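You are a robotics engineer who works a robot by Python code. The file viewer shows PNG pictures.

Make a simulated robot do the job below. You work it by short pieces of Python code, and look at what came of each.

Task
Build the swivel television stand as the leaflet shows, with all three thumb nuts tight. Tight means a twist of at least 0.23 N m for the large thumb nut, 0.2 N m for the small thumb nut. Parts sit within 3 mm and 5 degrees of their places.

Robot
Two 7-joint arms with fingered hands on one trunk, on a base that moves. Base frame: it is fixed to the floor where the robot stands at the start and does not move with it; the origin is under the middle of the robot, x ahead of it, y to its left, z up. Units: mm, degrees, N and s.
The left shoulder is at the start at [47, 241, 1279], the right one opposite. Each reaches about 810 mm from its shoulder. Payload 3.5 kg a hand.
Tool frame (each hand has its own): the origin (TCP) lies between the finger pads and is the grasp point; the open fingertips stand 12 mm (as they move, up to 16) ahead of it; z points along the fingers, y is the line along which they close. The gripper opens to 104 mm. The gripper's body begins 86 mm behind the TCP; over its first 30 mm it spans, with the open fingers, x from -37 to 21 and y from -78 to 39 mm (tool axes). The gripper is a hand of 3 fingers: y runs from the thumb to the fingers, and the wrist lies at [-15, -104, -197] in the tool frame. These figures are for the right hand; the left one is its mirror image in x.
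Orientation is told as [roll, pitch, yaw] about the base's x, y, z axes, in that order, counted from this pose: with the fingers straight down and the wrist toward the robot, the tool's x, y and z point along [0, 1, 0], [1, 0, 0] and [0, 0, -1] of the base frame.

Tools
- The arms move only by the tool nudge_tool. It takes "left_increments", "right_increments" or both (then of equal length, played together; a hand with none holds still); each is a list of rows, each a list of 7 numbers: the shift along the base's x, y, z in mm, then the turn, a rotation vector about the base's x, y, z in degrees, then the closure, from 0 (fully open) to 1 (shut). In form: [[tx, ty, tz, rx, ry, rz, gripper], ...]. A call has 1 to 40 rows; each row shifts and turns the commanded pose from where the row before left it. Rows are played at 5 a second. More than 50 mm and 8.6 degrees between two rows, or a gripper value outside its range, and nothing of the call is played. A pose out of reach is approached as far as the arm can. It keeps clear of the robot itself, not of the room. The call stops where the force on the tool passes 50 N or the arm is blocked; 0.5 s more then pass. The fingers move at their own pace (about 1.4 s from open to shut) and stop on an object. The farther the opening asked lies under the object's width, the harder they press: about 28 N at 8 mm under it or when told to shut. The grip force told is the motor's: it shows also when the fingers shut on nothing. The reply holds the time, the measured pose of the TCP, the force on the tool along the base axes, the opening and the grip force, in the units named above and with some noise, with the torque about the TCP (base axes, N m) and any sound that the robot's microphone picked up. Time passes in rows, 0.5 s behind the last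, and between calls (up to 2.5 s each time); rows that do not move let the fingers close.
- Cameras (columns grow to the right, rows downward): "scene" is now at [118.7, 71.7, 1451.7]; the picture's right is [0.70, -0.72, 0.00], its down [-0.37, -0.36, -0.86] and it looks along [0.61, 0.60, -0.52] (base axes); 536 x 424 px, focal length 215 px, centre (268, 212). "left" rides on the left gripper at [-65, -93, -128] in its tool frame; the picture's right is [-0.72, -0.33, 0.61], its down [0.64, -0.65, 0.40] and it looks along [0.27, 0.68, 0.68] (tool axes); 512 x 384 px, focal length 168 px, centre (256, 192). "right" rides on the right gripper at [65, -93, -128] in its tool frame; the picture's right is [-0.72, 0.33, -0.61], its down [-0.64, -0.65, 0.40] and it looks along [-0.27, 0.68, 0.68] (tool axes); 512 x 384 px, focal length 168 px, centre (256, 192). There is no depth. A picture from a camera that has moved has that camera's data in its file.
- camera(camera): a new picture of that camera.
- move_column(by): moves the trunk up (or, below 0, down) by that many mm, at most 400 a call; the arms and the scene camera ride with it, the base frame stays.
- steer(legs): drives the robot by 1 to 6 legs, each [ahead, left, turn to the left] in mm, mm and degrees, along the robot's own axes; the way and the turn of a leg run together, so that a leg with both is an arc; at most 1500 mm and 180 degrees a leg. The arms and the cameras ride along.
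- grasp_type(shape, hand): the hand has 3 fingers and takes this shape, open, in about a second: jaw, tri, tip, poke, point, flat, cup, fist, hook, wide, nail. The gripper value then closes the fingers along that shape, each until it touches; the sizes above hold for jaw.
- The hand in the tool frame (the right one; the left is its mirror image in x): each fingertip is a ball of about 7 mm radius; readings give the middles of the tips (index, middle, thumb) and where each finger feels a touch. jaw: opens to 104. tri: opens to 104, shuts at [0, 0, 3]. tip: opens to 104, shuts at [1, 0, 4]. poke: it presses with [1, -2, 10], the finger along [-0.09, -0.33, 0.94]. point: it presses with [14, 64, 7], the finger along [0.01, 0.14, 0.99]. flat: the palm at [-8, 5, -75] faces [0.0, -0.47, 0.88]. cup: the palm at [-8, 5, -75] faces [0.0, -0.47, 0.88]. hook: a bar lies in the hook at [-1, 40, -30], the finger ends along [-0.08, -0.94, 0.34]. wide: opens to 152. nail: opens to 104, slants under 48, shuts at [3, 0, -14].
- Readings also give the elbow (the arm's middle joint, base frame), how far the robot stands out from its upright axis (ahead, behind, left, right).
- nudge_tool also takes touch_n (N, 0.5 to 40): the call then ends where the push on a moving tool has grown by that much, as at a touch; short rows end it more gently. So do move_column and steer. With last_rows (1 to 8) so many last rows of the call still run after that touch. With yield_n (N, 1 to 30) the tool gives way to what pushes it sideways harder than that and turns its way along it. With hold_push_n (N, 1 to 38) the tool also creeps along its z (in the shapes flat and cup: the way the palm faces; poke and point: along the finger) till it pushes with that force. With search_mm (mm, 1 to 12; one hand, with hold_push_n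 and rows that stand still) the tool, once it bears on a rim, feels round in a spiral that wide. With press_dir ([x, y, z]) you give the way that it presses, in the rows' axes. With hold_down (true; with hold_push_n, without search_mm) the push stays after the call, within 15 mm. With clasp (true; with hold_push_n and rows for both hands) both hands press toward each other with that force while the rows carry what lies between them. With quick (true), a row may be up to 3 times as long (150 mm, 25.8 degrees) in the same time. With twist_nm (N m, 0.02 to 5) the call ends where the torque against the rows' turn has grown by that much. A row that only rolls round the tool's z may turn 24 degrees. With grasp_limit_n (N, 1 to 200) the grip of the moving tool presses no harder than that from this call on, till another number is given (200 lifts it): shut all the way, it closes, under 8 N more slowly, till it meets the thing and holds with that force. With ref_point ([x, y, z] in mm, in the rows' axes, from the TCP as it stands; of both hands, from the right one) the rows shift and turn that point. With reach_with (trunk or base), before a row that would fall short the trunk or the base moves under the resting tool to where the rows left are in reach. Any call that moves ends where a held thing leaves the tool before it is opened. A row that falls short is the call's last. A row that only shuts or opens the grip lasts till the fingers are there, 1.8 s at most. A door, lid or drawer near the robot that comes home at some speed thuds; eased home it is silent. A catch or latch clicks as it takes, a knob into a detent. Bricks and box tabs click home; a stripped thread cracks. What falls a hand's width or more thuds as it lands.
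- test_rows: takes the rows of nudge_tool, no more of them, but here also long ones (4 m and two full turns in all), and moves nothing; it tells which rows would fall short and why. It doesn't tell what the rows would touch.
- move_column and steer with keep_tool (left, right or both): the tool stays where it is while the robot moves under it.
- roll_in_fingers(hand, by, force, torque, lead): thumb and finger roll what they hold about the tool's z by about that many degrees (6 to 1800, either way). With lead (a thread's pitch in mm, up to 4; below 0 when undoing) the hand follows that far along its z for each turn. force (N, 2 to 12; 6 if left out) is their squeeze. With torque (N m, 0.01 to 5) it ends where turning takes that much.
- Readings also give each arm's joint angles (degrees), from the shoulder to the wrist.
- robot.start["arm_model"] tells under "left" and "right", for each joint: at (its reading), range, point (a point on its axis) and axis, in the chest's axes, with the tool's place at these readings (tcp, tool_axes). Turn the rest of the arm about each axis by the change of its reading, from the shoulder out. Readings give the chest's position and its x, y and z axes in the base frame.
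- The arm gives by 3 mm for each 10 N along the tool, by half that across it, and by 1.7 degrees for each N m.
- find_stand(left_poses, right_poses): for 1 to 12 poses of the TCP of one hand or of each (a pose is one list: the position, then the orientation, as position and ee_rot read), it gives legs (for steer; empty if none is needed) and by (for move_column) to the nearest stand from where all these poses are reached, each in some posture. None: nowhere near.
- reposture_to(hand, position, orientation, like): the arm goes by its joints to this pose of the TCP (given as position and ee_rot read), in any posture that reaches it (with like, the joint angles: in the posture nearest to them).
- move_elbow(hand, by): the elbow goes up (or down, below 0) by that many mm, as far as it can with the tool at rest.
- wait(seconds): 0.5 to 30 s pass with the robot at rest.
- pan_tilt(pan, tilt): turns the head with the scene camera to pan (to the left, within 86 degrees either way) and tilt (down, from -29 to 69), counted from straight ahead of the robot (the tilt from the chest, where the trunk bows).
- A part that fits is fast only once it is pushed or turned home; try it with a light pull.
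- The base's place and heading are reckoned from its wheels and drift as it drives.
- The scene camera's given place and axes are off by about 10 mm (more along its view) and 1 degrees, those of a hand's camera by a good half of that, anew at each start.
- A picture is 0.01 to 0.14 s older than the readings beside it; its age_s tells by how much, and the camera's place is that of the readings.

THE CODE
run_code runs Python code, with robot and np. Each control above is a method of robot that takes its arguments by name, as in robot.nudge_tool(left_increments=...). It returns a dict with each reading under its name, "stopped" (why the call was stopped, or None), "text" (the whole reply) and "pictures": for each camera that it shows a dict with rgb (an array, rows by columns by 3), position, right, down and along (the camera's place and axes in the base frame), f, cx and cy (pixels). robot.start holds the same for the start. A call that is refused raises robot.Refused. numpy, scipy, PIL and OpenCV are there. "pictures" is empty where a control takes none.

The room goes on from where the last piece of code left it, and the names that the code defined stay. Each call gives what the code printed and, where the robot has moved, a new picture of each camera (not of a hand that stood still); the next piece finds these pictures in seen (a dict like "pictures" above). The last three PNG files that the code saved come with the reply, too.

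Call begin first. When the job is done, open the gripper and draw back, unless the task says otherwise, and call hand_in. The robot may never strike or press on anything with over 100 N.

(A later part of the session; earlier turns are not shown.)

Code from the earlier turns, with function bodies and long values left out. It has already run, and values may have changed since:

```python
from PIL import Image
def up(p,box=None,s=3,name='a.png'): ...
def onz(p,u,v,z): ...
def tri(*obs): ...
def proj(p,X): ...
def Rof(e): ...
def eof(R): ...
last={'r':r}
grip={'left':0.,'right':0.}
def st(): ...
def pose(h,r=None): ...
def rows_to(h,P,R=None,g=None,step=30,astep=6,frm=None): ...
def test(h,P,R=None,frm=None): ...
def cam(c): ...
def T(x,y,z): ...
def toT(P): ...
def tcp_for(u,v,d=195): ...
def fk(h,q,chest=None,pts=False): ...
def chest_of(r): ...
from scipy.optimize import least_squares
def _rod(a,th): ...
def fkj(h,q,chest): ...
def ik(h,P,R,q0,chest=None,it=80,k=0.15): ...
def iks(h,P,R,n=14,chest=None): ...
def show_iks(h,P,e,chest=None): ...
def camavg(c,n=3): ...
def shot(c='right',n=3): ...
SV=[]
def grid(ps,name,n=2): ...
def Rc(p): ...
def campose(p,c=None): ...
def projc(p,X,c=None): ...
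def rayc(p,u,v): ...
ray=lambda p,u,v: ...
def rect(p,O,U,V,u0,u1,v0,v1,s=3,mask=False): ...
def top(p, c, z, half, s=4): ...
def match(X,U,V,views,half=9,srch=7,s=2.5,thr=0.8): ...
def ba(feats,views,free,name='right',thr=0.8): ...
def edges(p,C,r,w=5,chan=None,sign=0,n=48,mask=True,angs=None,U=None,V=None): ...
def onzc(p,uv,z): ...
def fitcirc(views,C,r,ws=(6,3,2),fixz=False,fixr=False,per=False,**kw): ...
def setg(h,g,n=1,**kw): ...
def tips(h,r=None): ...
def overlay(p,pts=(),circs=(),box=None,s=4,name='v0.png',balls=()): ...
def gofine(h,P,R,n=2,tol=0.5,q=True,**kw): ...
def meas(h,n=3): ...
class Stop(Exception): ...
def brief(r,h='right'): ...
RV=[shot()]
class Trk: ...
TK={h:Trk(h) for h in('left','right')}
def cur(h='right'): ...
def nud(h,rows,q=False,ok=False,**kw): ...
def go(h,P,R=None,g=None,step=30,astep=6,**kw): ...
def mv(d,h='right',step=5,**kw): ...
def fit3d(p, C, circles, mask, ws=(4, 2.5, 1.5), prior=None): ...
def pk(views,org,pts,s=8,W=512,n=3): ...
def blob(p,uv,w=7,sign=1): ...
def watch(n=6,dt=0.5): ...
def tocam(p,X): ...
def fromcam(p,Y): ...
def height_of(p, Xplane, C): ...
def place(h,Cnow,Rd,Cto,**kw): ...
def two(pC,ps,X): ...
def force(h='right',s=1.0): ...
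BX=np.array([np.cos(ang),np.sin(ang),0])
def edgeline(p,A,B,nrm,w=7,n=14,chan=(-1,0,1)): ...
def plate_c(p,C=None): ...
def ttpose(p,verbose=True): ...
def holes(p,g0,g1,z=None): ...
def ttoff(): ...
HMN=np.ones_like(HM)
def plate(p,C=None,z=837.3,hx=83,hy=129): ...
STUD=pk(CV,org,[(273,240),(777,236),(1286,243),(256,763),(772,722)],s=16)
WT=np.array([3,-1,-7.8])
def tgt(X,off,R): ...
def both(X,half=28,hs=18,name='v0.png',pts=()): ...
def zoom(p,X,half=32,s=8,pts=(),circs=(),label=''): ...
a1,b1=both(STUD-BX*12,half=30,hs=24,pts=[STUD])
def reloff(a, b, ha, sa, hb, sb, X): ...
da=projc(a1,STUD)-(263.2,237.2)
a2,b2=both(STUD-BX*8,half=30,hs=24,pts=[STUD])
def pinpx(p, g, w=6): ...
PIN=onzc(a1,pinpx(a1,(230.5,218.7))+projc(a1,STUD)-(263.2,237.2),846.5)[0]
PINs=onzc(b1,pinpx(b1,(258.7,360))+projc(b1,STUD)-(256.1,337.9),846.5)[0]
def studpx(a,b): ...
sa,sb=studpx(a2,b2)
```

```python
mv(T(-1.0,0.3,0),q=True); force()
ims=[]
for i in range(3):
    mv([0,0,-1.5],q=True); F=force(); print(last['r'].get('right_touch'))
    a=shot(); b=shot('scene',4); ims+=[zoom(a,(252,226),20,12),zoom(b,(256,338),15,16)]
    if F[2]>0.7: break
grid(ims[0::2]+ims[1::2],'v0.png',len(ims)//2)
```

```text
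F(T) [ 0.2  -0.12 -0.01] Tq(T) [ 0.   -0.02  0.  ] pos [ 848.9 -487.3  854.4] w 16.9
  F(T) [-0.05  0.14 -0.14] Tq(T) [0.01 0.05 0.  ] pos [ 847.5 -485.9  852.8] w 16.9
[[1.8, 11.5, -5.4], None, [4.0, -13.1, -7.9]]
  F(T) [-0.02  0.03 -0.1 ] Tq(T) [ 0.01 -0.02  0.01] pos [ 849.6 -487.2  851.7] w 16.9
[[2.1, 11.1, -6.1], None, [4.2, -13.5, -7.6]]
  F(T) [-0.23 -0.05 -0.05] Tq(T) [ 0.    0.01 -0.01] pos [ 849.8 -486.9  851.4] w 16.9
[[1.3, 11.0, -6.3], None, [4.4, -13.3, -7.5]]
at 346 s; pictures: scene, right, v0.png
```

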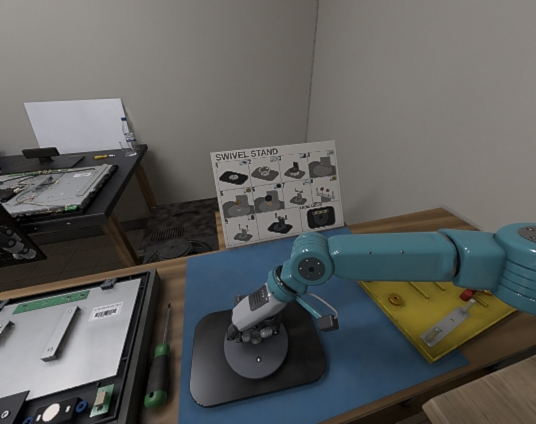

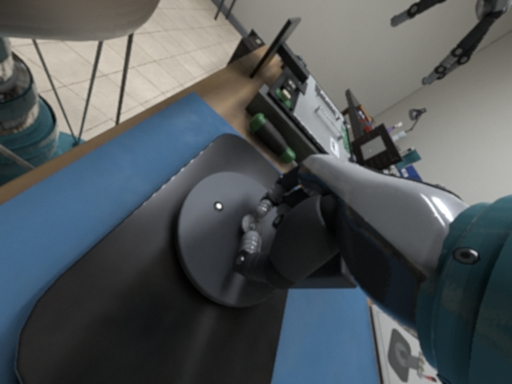

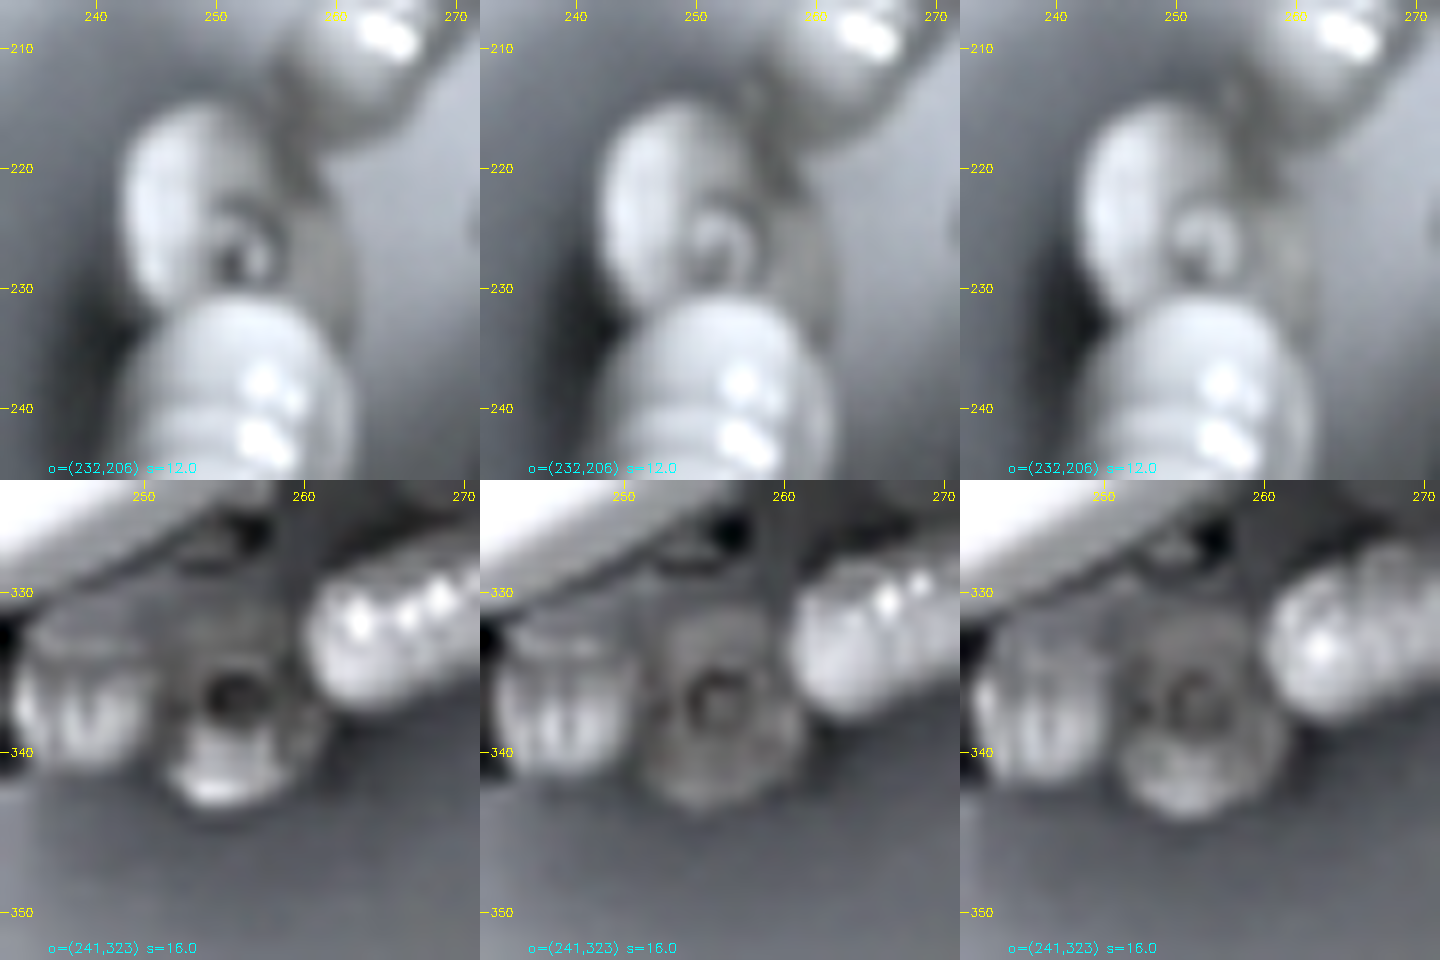

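```python
ims=[]
for i in range(3):
    mv([0,0,-2.6],step=1.3,q=True); F=force(); print(last['r'].get('right_touch'))
    a=shot(); b=shot('scene',4); ims+=[zoom(a,(252,226),20,12),zoom(b,(256,338),15,16)]
    if np.linalg.norm(F)>1: break
grid(ims[0::2]+ims[1::2],'v0.png',len(ims)//2)
```

```text
F(T) [ 0.56 -0.32 -0.13] Tq(T) [0.05 0.01 0.01] pos [ 848.2 -486.1  848.2] w 16.9
[[1.4, 10.6, -5.7], None, [3.3, -12.1, -7.9]]
  F(T) [0.24 0.13 0.09] Tq(T) [ 0.01 -0.01 -0.02] pos [ 847.3 -485.3  843.6] w 16.9
[[2.6, 11.2, -6.0], None, [3.9, -13.3, -8.2]]
  F(T) [0.19 0.42 1.92] Tq(T) [-0.04  0.05  0.02] pos [ 848.3 -485.7  842.1] w 16.8
[[2.3, 9.8, -6.7], None, [3.9, -14.3, -6.1]]
at 351 s; pictures: scene, right, v0.png
```

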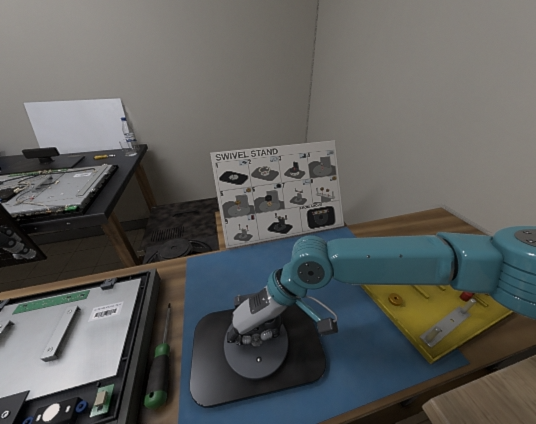

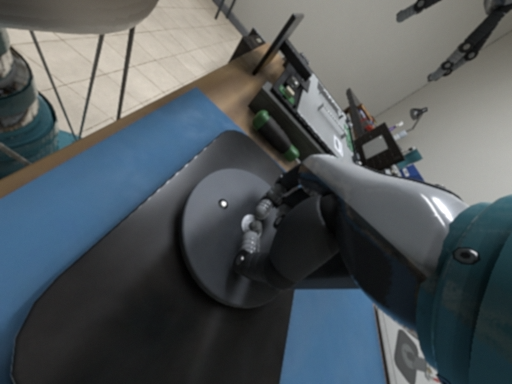

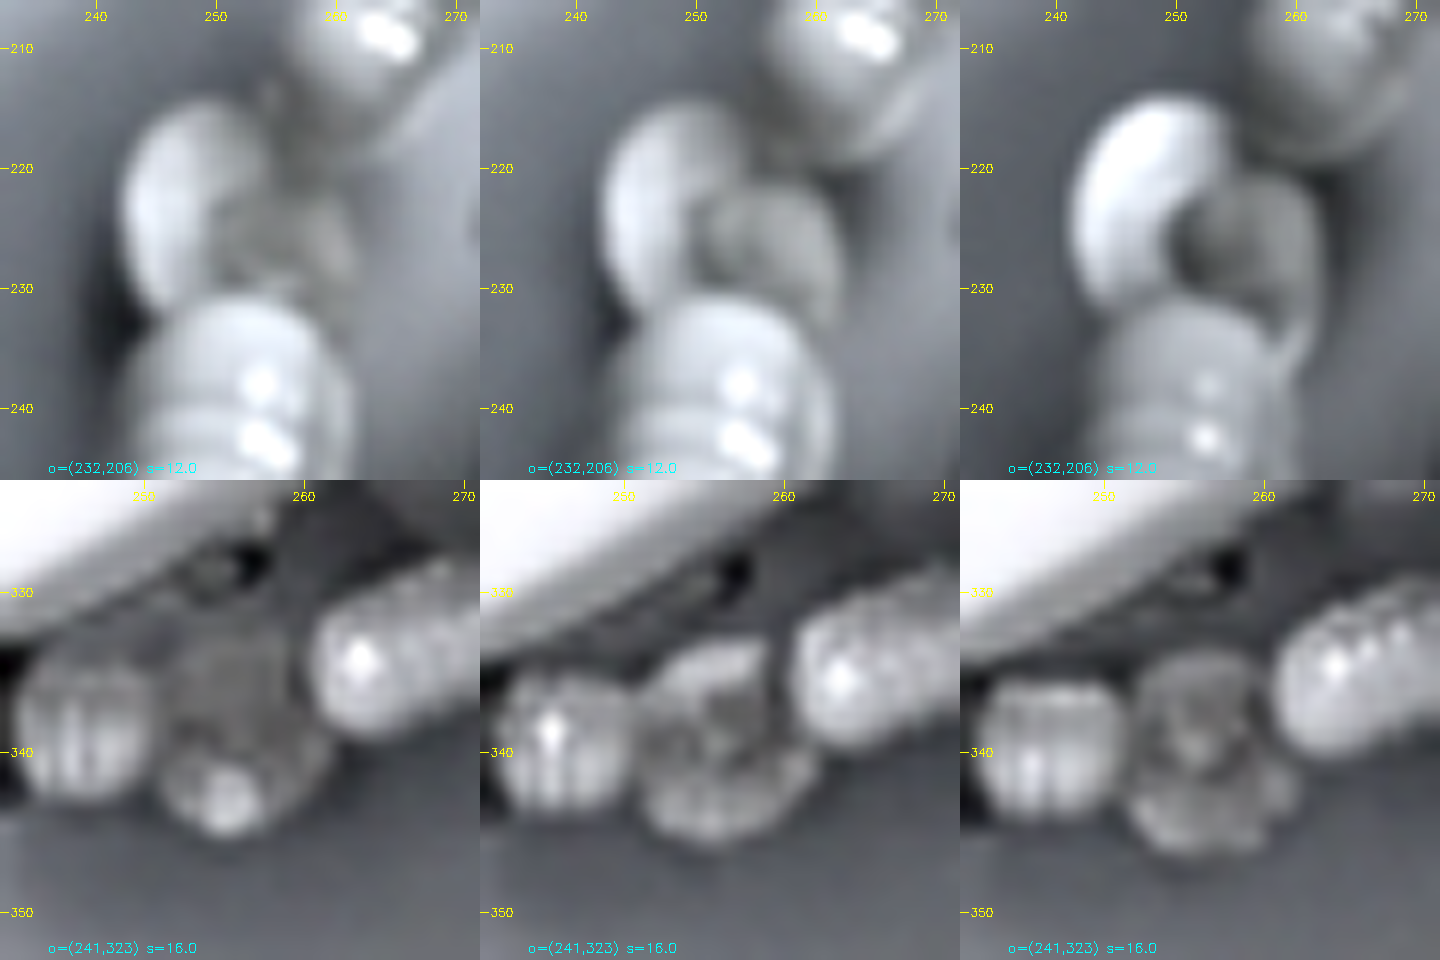

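```python
mv([0,0,1.0],q=True)
setg('right',0.66,2)
mv([0,0,22],step=5,q=True)
mv(-BX*25+[0,0,30],step=10,q=True)
go('right',T(830,-600,920),[0,0,120],q=True)
a=shot(); b=shot('scene',5)
grid([zoom(a,STUD-[0,0,8],24,15),zoom(b,(256,342),24,15)],'v0.png')
r=robot.grasp_type(shape='tip',hand='right'); last['r']=r; grip['right']=0; setg('right',0.55,grasp_limit_n=200)
NVw=[]
for P,e in [(T(880,-800,910),[0,0,90]),(T(920,-900,900),[0,0,60]),(T(900,-900,900),[0,0,20]),(T(960,-860,910),[0,0,45])]:
    r=go('right',P,e,q=True); NVw.append(shot())
grid(NVw,'v1.png')
```

```text
g 0.66 w 35.1 gf 0.2 [[2.5, 25.0, -13.0], [-8.6, -2.9, -47.5], [1.2, -25.9, -14.9]] F [0.3, -0.3, 0.5]
g 0.55 w 44.4 gf 0.0 [[0.2, 29.2, 3.8], [-8.6, -2.9, -47.5], [0.7, -31.3, 2.5]] F [-0.4, 0.4, 0.1]
at 366 s; pictures: scene, right, v0.png, v1.png
```

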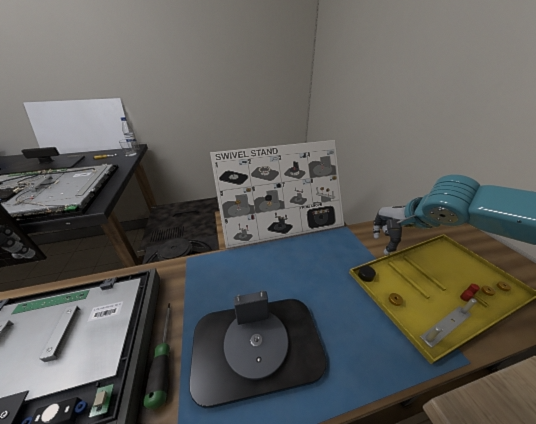

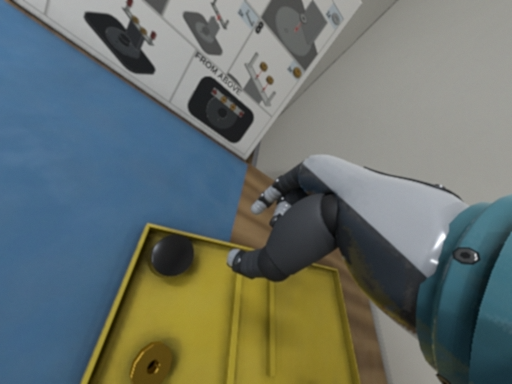

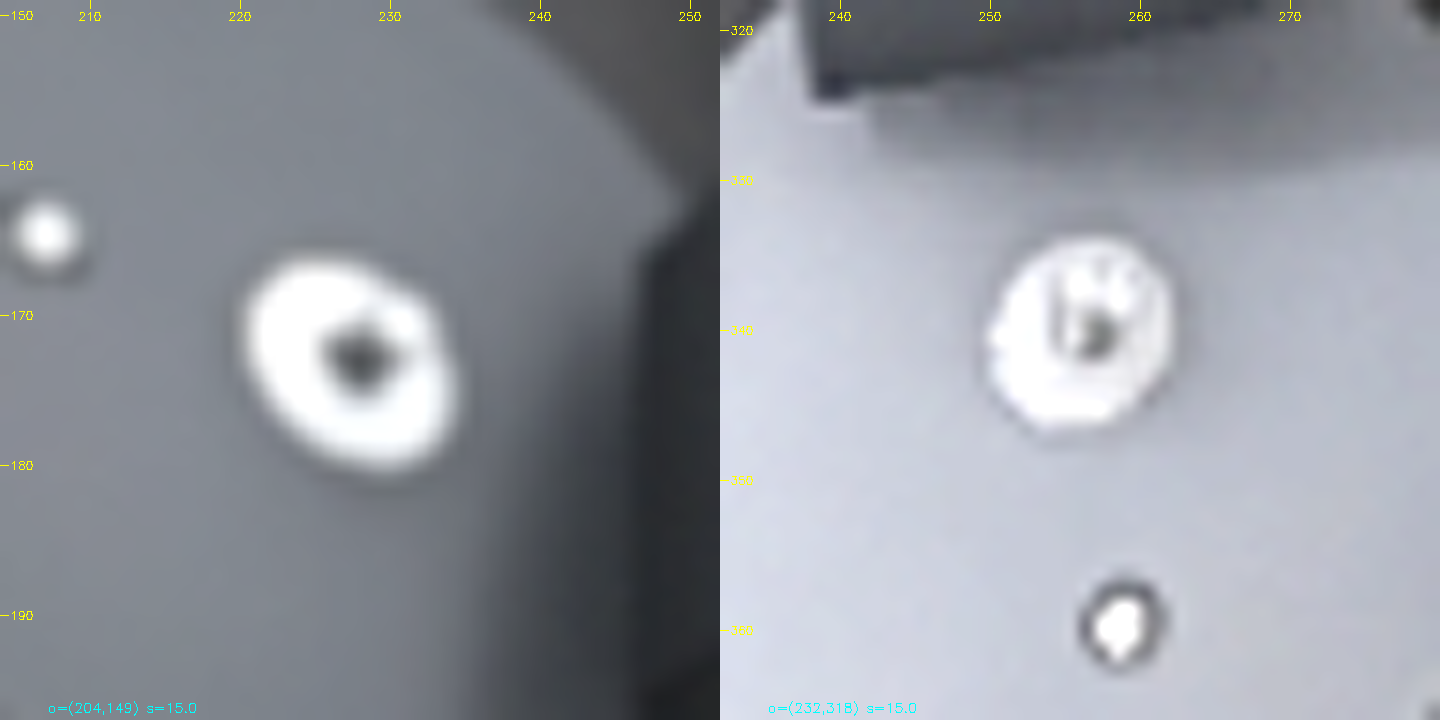

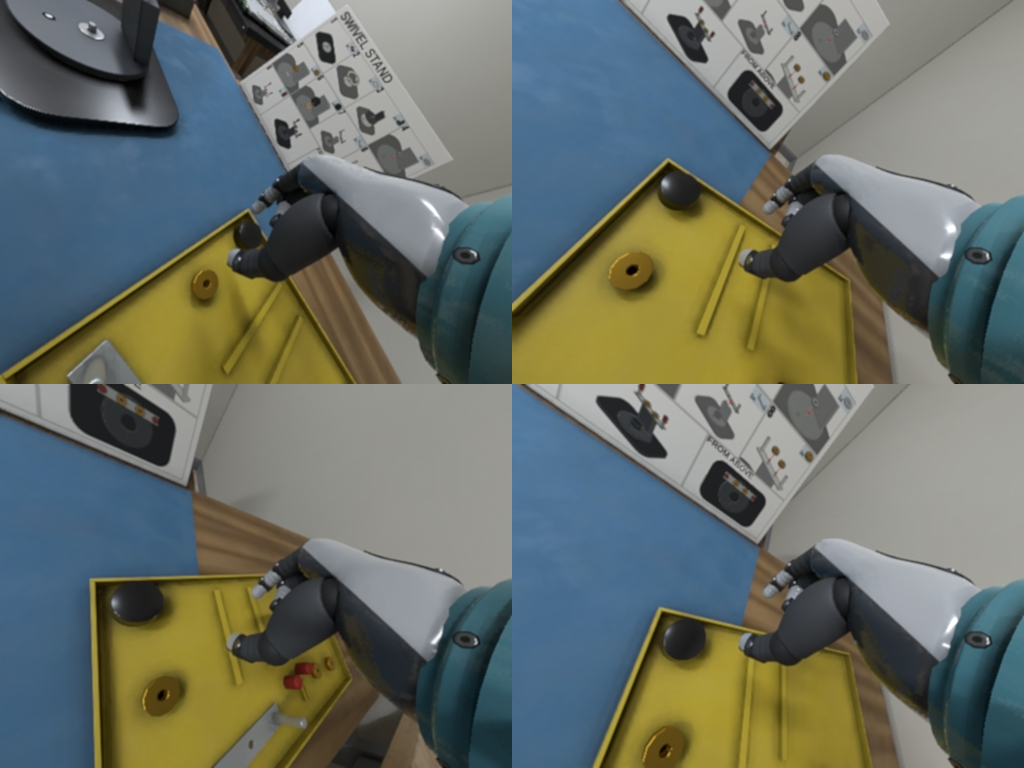

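```python
NUT,_=fitcirc(NVw+[SV[5],SV[12],RV[0],RV[1]],T(848,-838,836),3.5,ws=(3,2,1.5),chan=[.6,.4,0],sign=1,mask=False,per=True)
_,rn=fitcirc([NVw[1],NVw[2],NVw[3]],NUT,15,ws=(3,2),fixz=True,chan=[-.3,1,0],sign=1,mask=False,per=True)
CAP,rc=fitcirc(NVw[1:]+[SV[0],SV[4],RV[0],RV[1]],T(930,-812,845),19,ws=(5,3,2),chan=[.5,.5,-1],sign=1,mask=HMN,angs=np.arange(0,130,5))
grid([zoom(p,NUT,28,9,pts=[NUT],circs=[(NUT,15),(NUT*[1,1,0]+[0,0,824.5],15)]) for p in NVw[:3]]+[zoom(p,CAP,36,7,pts=[CAP],circs=[(CAP,rc),(CAP*[1,1,0]+[0,0,824.5],rc)]) for p in NVw[1:]],'v0.png',3)
```

```text
circle [ 848.17 -835.64  839.4 ] r 3.66 n 384 views 8 mad 0.39
     [ 848.98 -835.84] 3.63 48
     [ 847.68 -834.82] 3.68 48
     [ 847.69 -835.38] 3.76 48
     [ 847.9  -835.15] 3.86 48
     [ 848.49 -836.19] 3.6 48
     [ 848.04 -835.37] 3.55 48
     [ 848.2  -836.13] 3.89 48
     [ 848.48 -836.27] 3.81 48
circle [ 847.19 -837.33  839.4 ] r 15.34 n 127 views 3 mad 0.48
     [ 846.96 -836.99] 15.43 48
     [ 847.68 -837.43] 15.15 48
     [ 846.74 -837.5 ] 15.59 31
circle [ 933.45 -815.71  842.52] r 21.49 n 182 views 7 mad 0.47
at 366 s; pictures: v0.png
```

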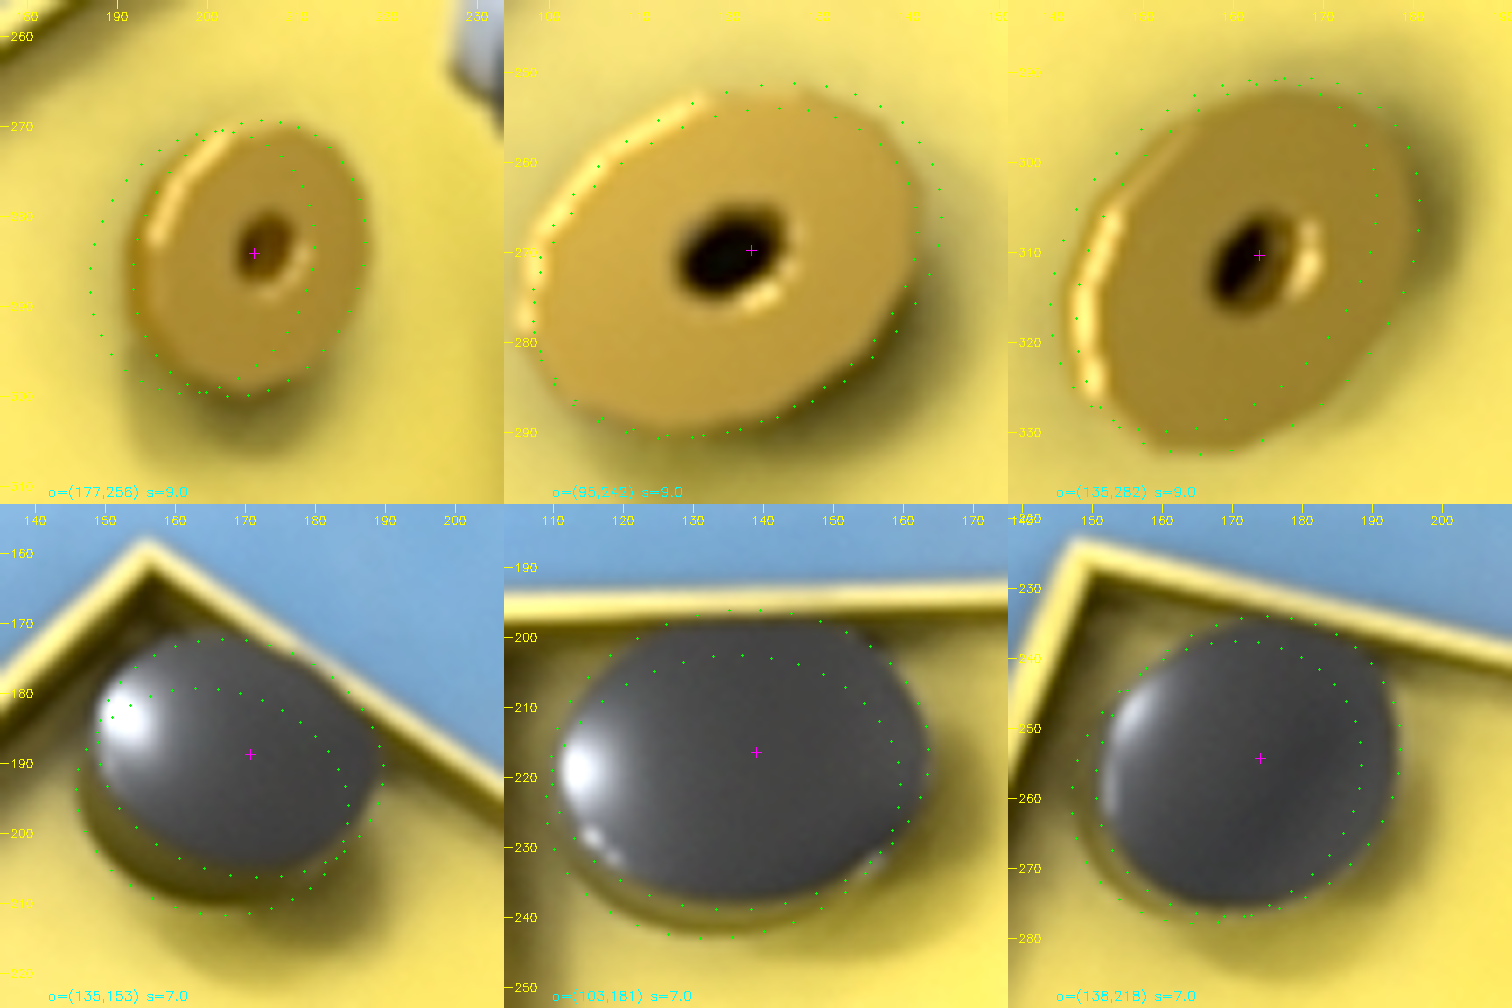

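```python
NUT=T(847.8,-836.3,839)
Rg=Rof([0,0,66]); Pg=NUT-Rg@np.array([0.5,-0.8,0]); Pg[2]=837.3
go('right',Pg+[0,0,50],Rg,q=True)
go('right',Pg+[0,0,15],Rg,step=8,q=True)
go('right',Pg,Rg,step=4,touch_n=2.5)
pN=shot(); print(toT(tips('right')))
overlay(pN,[NUT],[(NUT,15)],(200,170,330,300),7,balls=tips('right')[[0,2]]);
```

```text
t 370.0 stop: None | T [ 847.9 -836.8  838.3] rot [0.0, -0.2, 65.8] F [-0.7, 0.3, 2.1] Tq [0.02, -0.03, 0.0] w 45.6 gf 0.1
   extra {'right_touch': [[3.3, 32.5, 12.6], None, None]}
[[ 877.66 -833.94  833.7 ]
 [ 845.7  -845.63  885.79]
 [ 816.68 -839.23  835.69]]
at 370 s; pictures: scene, right, v0.png
```

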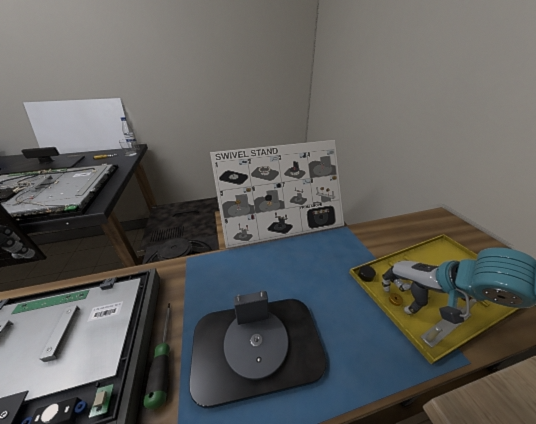

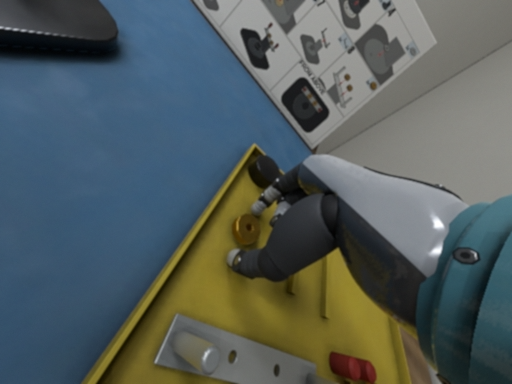

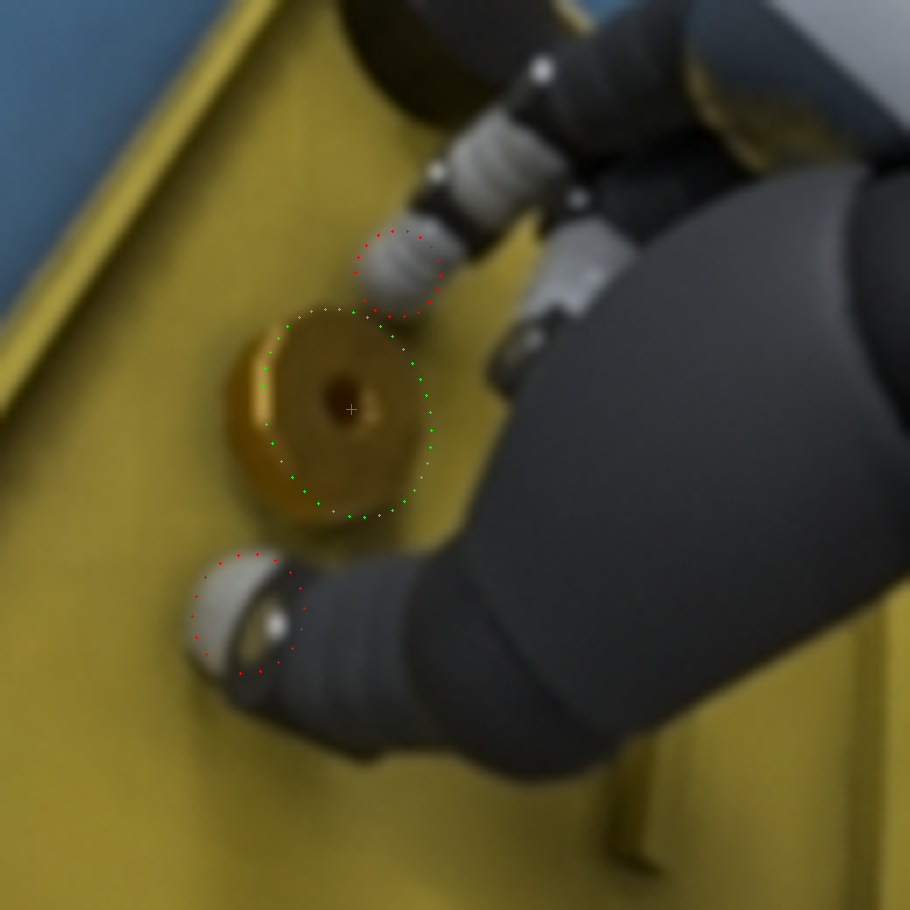

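```python
mv(T(0,0.5,1.3),q=True)
setg('right',0.64)
r=setg('right',0.85,4,grasp_limit_n=6); print(r.get('right_touch'))
pN0=shot(); PN0=cur()
mv([0,0,20],step=4)
pN1=shot()
robot.wait(seconds=3)
pN2=shot()
grid([zoom(p,(248,230),30,8) for p in(pN0,pN1,pN2)],'v0.png',3)
```

```text
g 0.64 w 38.1 gf 0.0 [[-0.7, 26.4, 4.8], [-9.0, -4.4, -46.8], [0.1, -27.2, 2.9]] F [-0.5, 0.5, -0.4]
g 0.85 w 24.6 gf 6.2 [[0.0, 18.8, 3.6], [-8.4, -2.0, -57.1], [-0.2, -19.9, 2.8]] F [0.4, 0.4, 0.4]
[[0.0, 13.9, 4.4], None, [0.8, -14.1, 3.1]]
t 374.8 stop: None | T [ 847.2 -834.8  859.5] rot [0.2, 0.1, 66.1] F [0.1, 0.2, -0.8] Tq [0.01, 0.0, 0.0] w 24.1 gf 6.0
   extra {'right_touch': [[0.3, 14.7, 3.6], None, [0.9, -13.8, 2.5]]}
at 378 s; pictures: scene, right, v0.png
```

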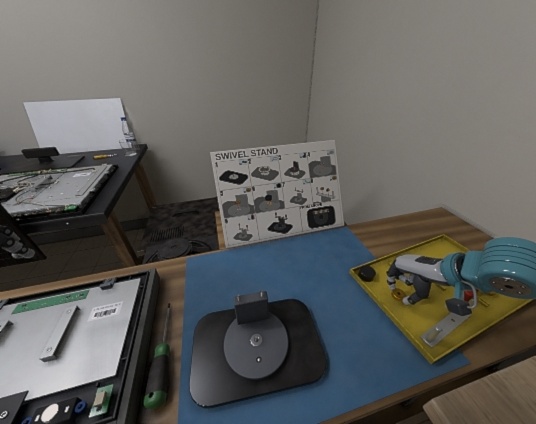

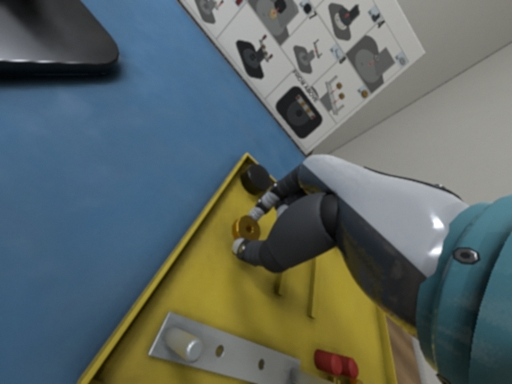

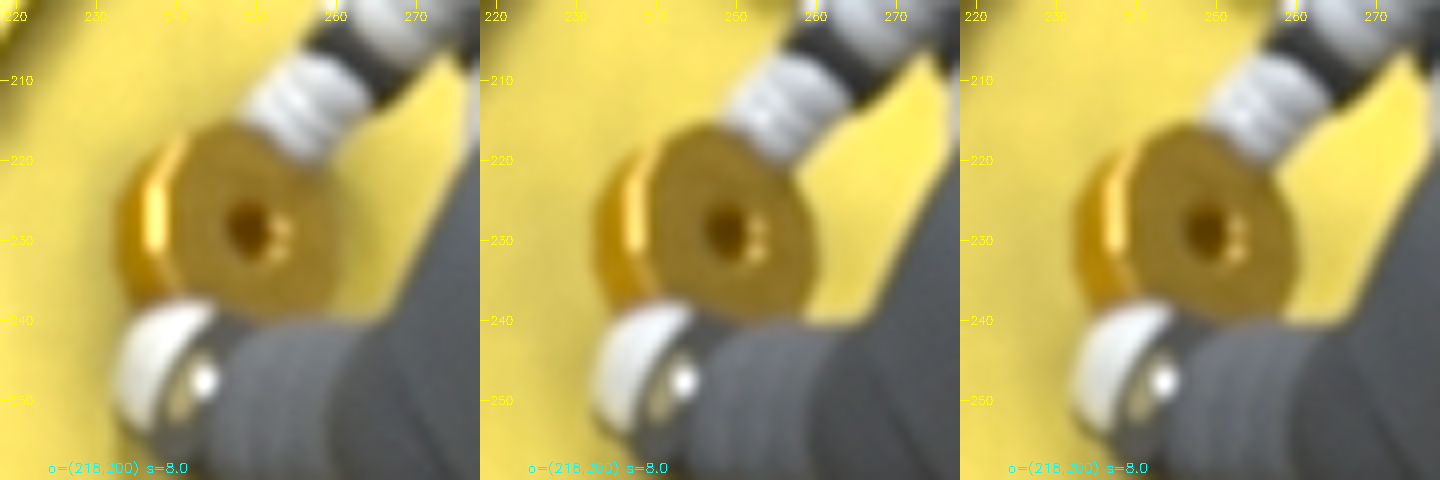

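```python
mv([0,0,35],step=8,q=True)
go('right',T(835,-680,900),[0,0,115],step=15,astep=4,q=True)
go('right',T(830,-600,895),[0,0,145],step=15,astep=4,q=True)
Rg=Rof([0,0,145]); NT=np.array([0.4,0,0.3])
go('right',tgt(STUD+[0,0,30]-BX*28,NT,Rg),Rg,step=12,q=True,touch_n=3)
go('right',tgt(STUD+[0,0,20]-BX*26,NT,Rg),Rg,step=4,touch_n=3)
a1,b1_=both(STUD-BX*16+[0,0,8],half=30,hs=24,pts=[STUD])
Image.fromarray(zoom(b1_,(396,299),24,15)).save('v1.png')
```

```text
t 390.3 stop: None | T [ 822.8 -486.5  879.2] rot [0.0, 0.0, 144.8] F [0.5, 0.1, -0.7] Tq [0.01, 0.02, 0.03] w 26.5 gf 5.7
   extra {'right_touch': [[-1.0, 14.1, 2.6], None, [-0.3, -13.8, 3.5]]}
at 390 s; pictures: scene, right, v0.png, v1.png
```

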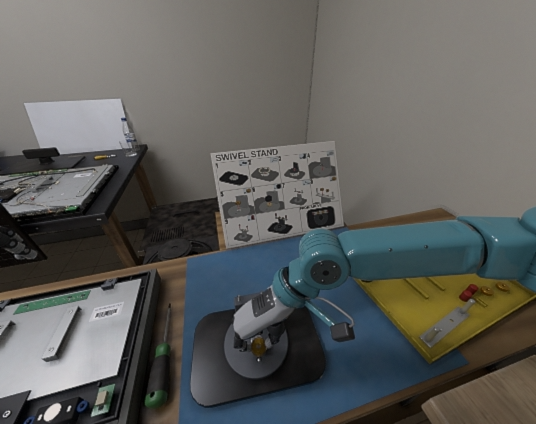

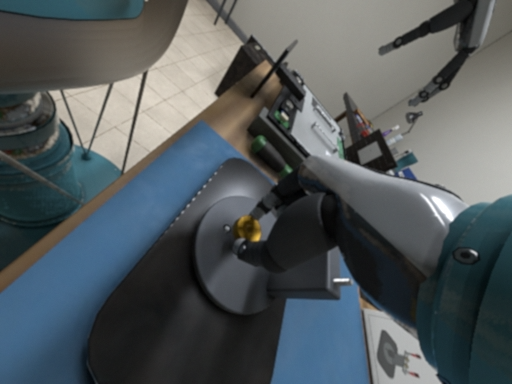

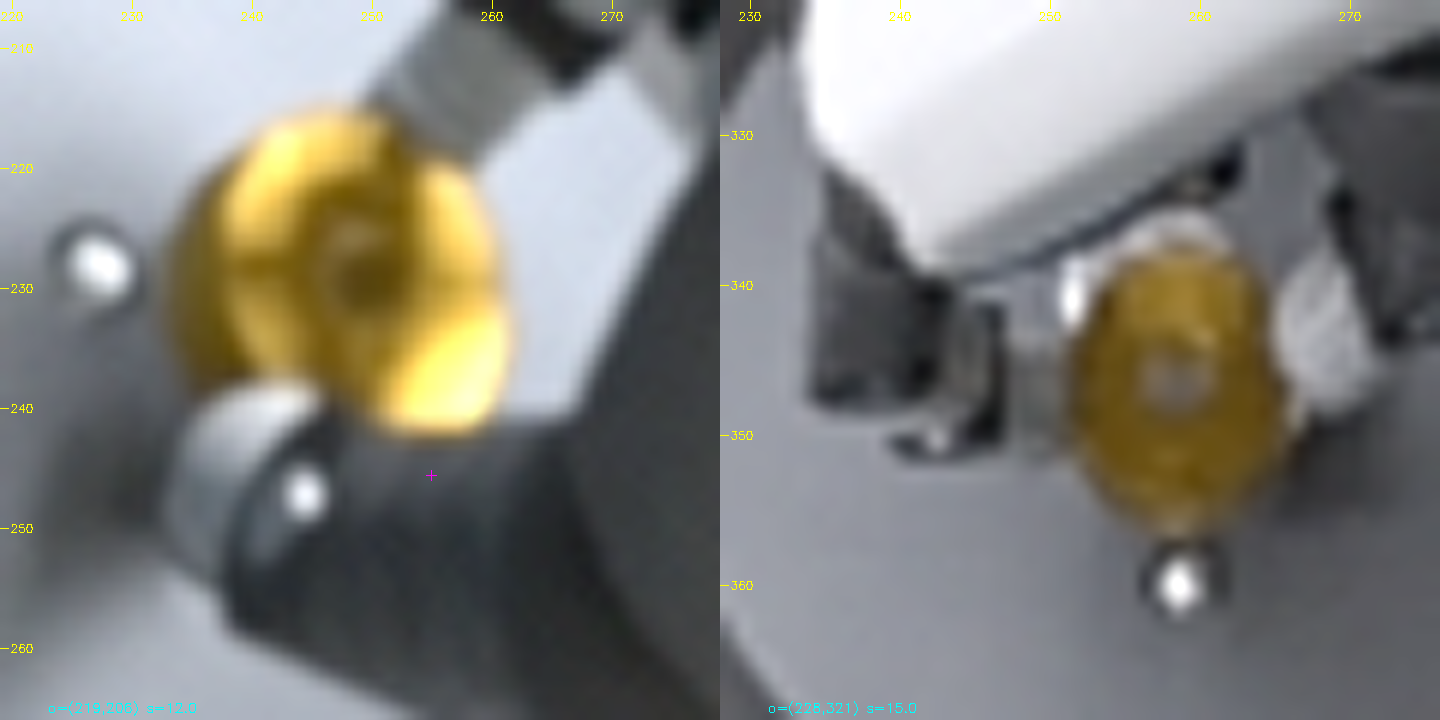

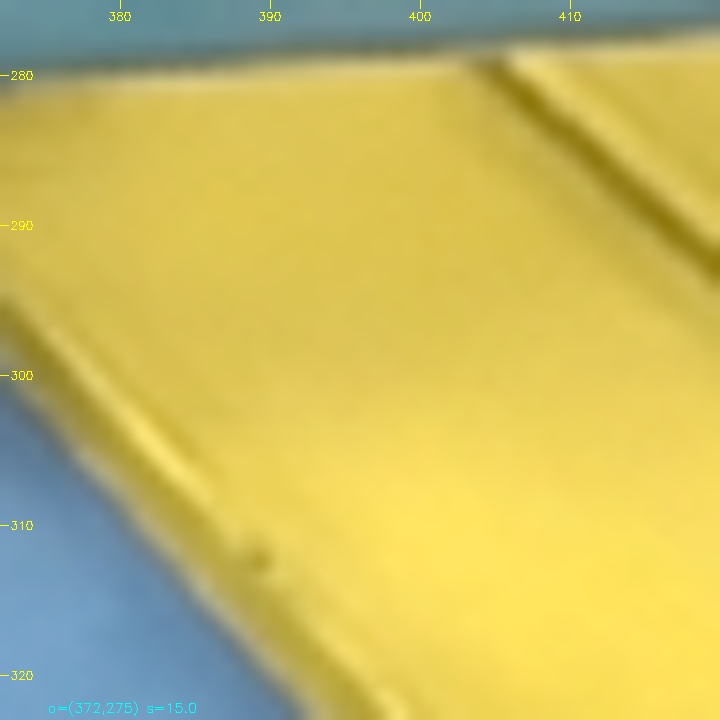

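```python
SB=projc(b1,STUD)-(256.1,337.9)
def studpx(a,b,ga=None,gb=None):
    ga=pinpx(a,projc(a,PIN)) if ga is None else np.array(ga); gb=pinpx(b,projc(b,PINs)-SB) if gb is None else np.array(gb)
    print('pin px',ga,gb)
    return projc(a,STUD)+ga-projc(a,PIN), projc(b,STUD)+gb-projc(b,PINs)
sa,sb=studpx(a1,b1_,(227.2,228.2),(258.75,360.0))
d=reloff(a1,b1_,(249.4,229.0),sa,(258.4,345.6),sb,STUD)
print('expected',toT(cur()[0]+cur()[1]@NT-STUD))
mv(-d*[1,1,0]+[0,0,-2],step=4,touch_n=3)
a2,b2=both(STUD-BX*12+[0,0,8],half=30,hs=24,pts=[STUD])
sa,sb=studpx(a2,b2)
```

```text
pin px [227.2 228.2] [258.75 360.  ]
held-target (T) [-24.88  -0.55  20.13] [0.8, 0.8] anchor shifts [-1.52  1.09] [-4.39  0.81]
expected [-25.4    2.23  20.17]
t 392.1 stop: None | T [ 844.5 -485.6  876.4] rot [0.0, 0.0, 144.9] F [-0.4, 0.1, 0.2] Tq [0.03, -0.02, 0.0] w 26.5 gf 5.7
   extra {'right_touch': [[-1.0, 14.2, 2.7], None, [-0.2, -13.5, 3.7]]}
pin px [209.92 216.78] [258.89 359.76]
at 392 s; pictures: scene, right, v0.png
```

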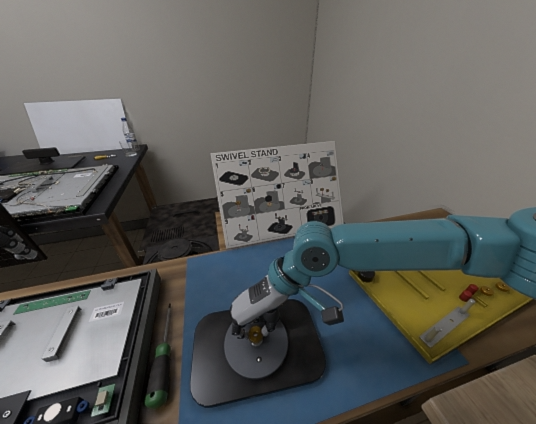

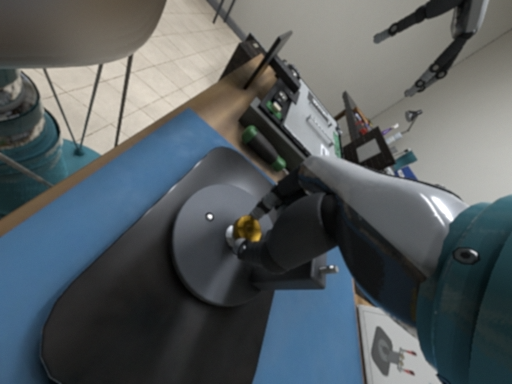

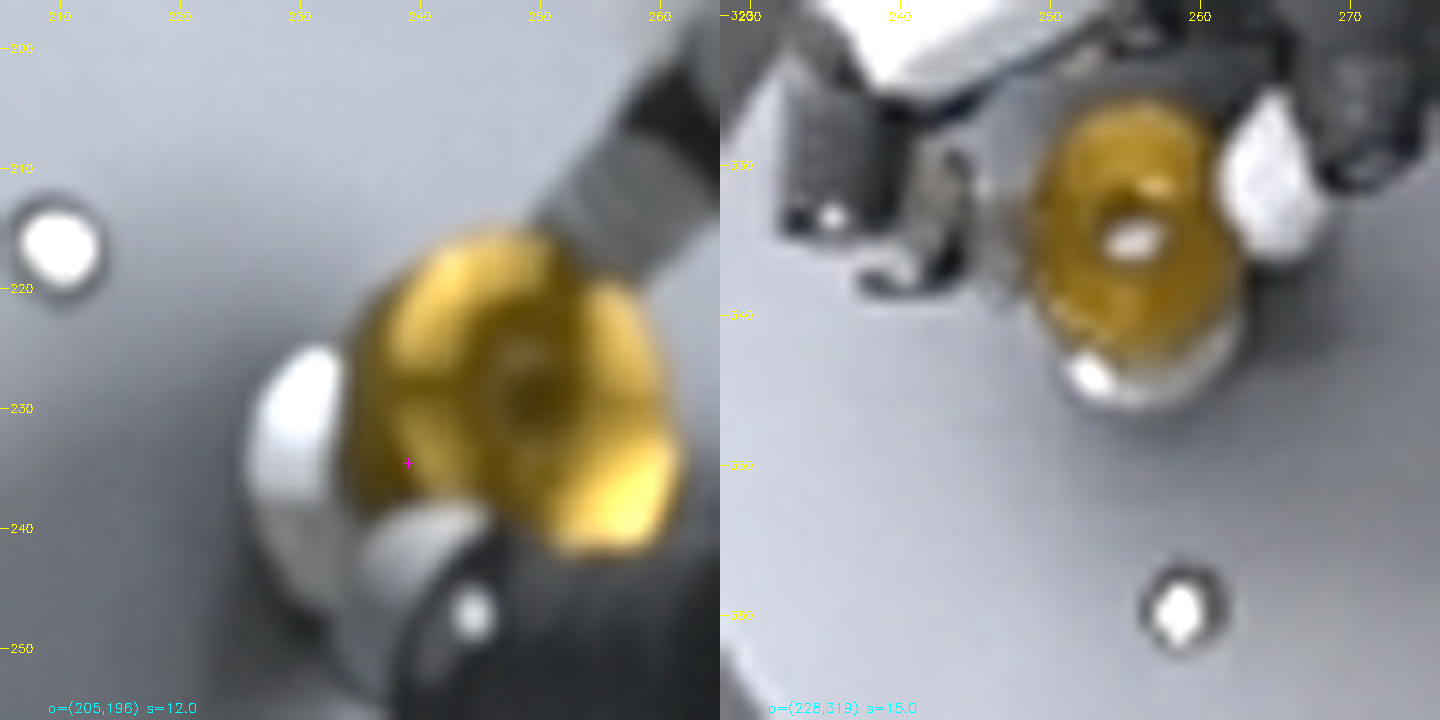

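```python
d=reloff(a2,b2,(249.4,229.0),sa,(255.7,333.9),sb,STUD)
mv(-d*[1,1,0]*0.8,q=True); F0=force()
for i in range(8):
    mv([0,0,-1.3],q=True); F=force(s=0.8)
    if F[2]-F0[2]>1.2: break
a3,b3=both(STUD-BX*12+[0,0,8],half=30,hs=24,pts=[STUD]); sa,sb=studpx(a3,b3)
```

```text
held-target (T) [-1.23  0.25 17.93] [0.4, 0.4] anchor shifts [-1.71  0.53] [-4.54  1.04]
  F(T) [-0.08 -0.01 -0.35] Tq(T) [ 0.03  0.01 -0.01] pos [ 846.  -486.8  875.8] w 26.5
  F(T) [-0.39 -0.07 -0.35] Tq(T) [0.03 0.01 0.  ] pos [ 846.2 -487.1  875.2] w 26.5
  F(T) [ 0.04  0.09 -0.56] Tq(T) [ 0.01 -0.   -0.03] pos [ 846.6 -488.   874.2] w 26.5
  F(T) [-0.17 -0.2   0.23] Tq(T) [ 0.01 -0.03 -0.02] pos [ 845.4 -486.6  871.7] w 23.8
  F(T) [-0.34 -0.6  -0.26] Tq(T) [-0.04  0.    0.01] pos [ 846.9 -487.   870.3] w 24.4
  F(T) [-1.38 -0.82 -0.48] Tq(T) [-0.02  0.03 -0.02] pos [ 847.7 -487.5  870.1] w 24.4
  F(T) [-1.66 -0.76 -0.66] Tq(T) [ 0.    0.01 -0.01] pos [ 846.3 -487.1  868.3] w 24.4
  F(T) [-1.59 -0.54 -0.77] Tq(T) [ 0.03  0.01 -0.03] pos [ 846.3 -487.1  868.4] w 24.4
  F(T) [-1.98 -1.96  2.74] Tq(T) [ 0.01 -0.    0.03] pos [ 846.  -487.2  867.2] w 24.8
pin px [212.78 213.24] [258.9  359.63]
at 404 s; pictures: scene, right, v0.png
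```

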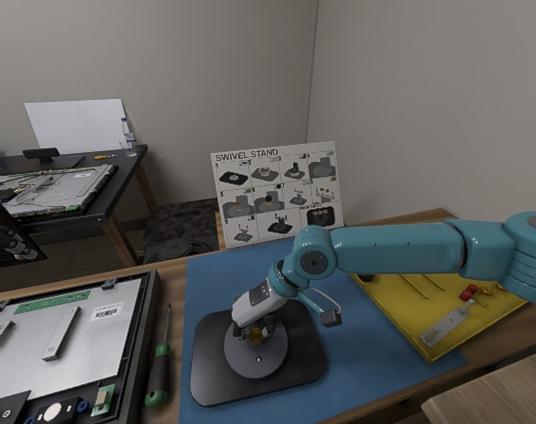

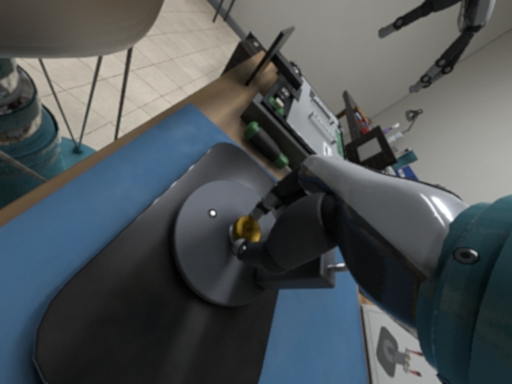

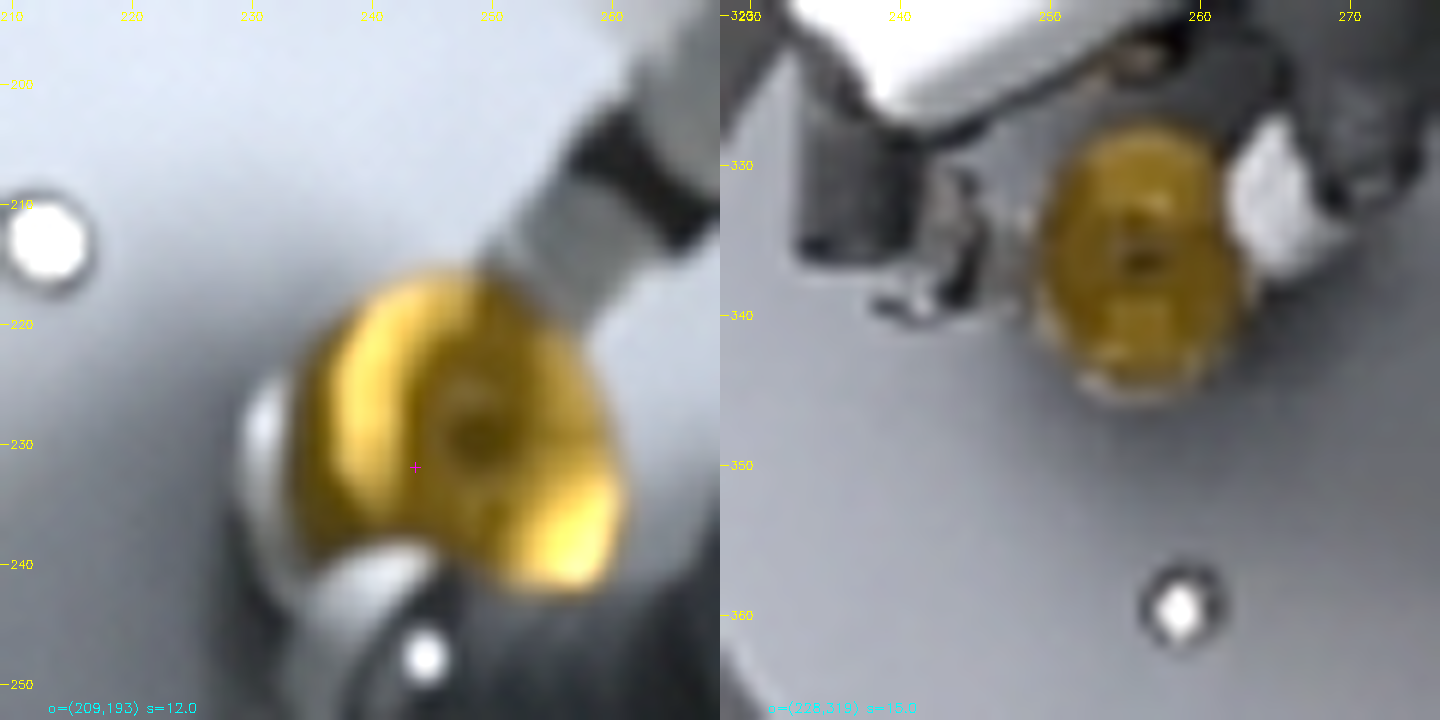

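```python
mv(T(-0.8,-0.6,0.3),q=True); force()
def roll(h='right',**kw):
    r=robot.roll_in_fingers(hand=h,**kw); last['r']=r; TK[h].reset(r); brief(r,h)
    print('\n'.join(l for l in r['text'].split('\n') if not l.startswith(('left','right','time','trunk','robot x','stands','chest','head')))); print(r[h+'_fingertips']); return r
r=roll(by=360,force=6,lead=1.25,torque=0.15)
a3,b3=both(STUD-BX*12+[0,0,8],half=30,hs=24,pts=[STUD]); sa,sb=studpx(a3,b3)
```

```text
F(T) [ 0.25 -0.37  2.28] Tq(T) [-0.   -0.01  0.03] pos [ 846.7 -486.9  866.9] w 25.1
t 425.8 stop: None | T [ 844.7 -487.5  865.4] rot [0.0, 0.0, 144.8] F [-0.6, -0.2, -0.2] Tq [-0.01, -0.03, -0.01] w 32.3 gf 0.1
   extra {'fingers rolled': 358.0, 'strokes': 10}
fingers rolled: 358.0
strokes: 10
[[4.1, 22.9, 3.6], [-9.1, -3.4, -52.0], [-3.7, -23.3, 2.7]]
pin px [214.41 212.98] [258.88 359.76]
at 426 s; pictures: scene, right, v0.png
```

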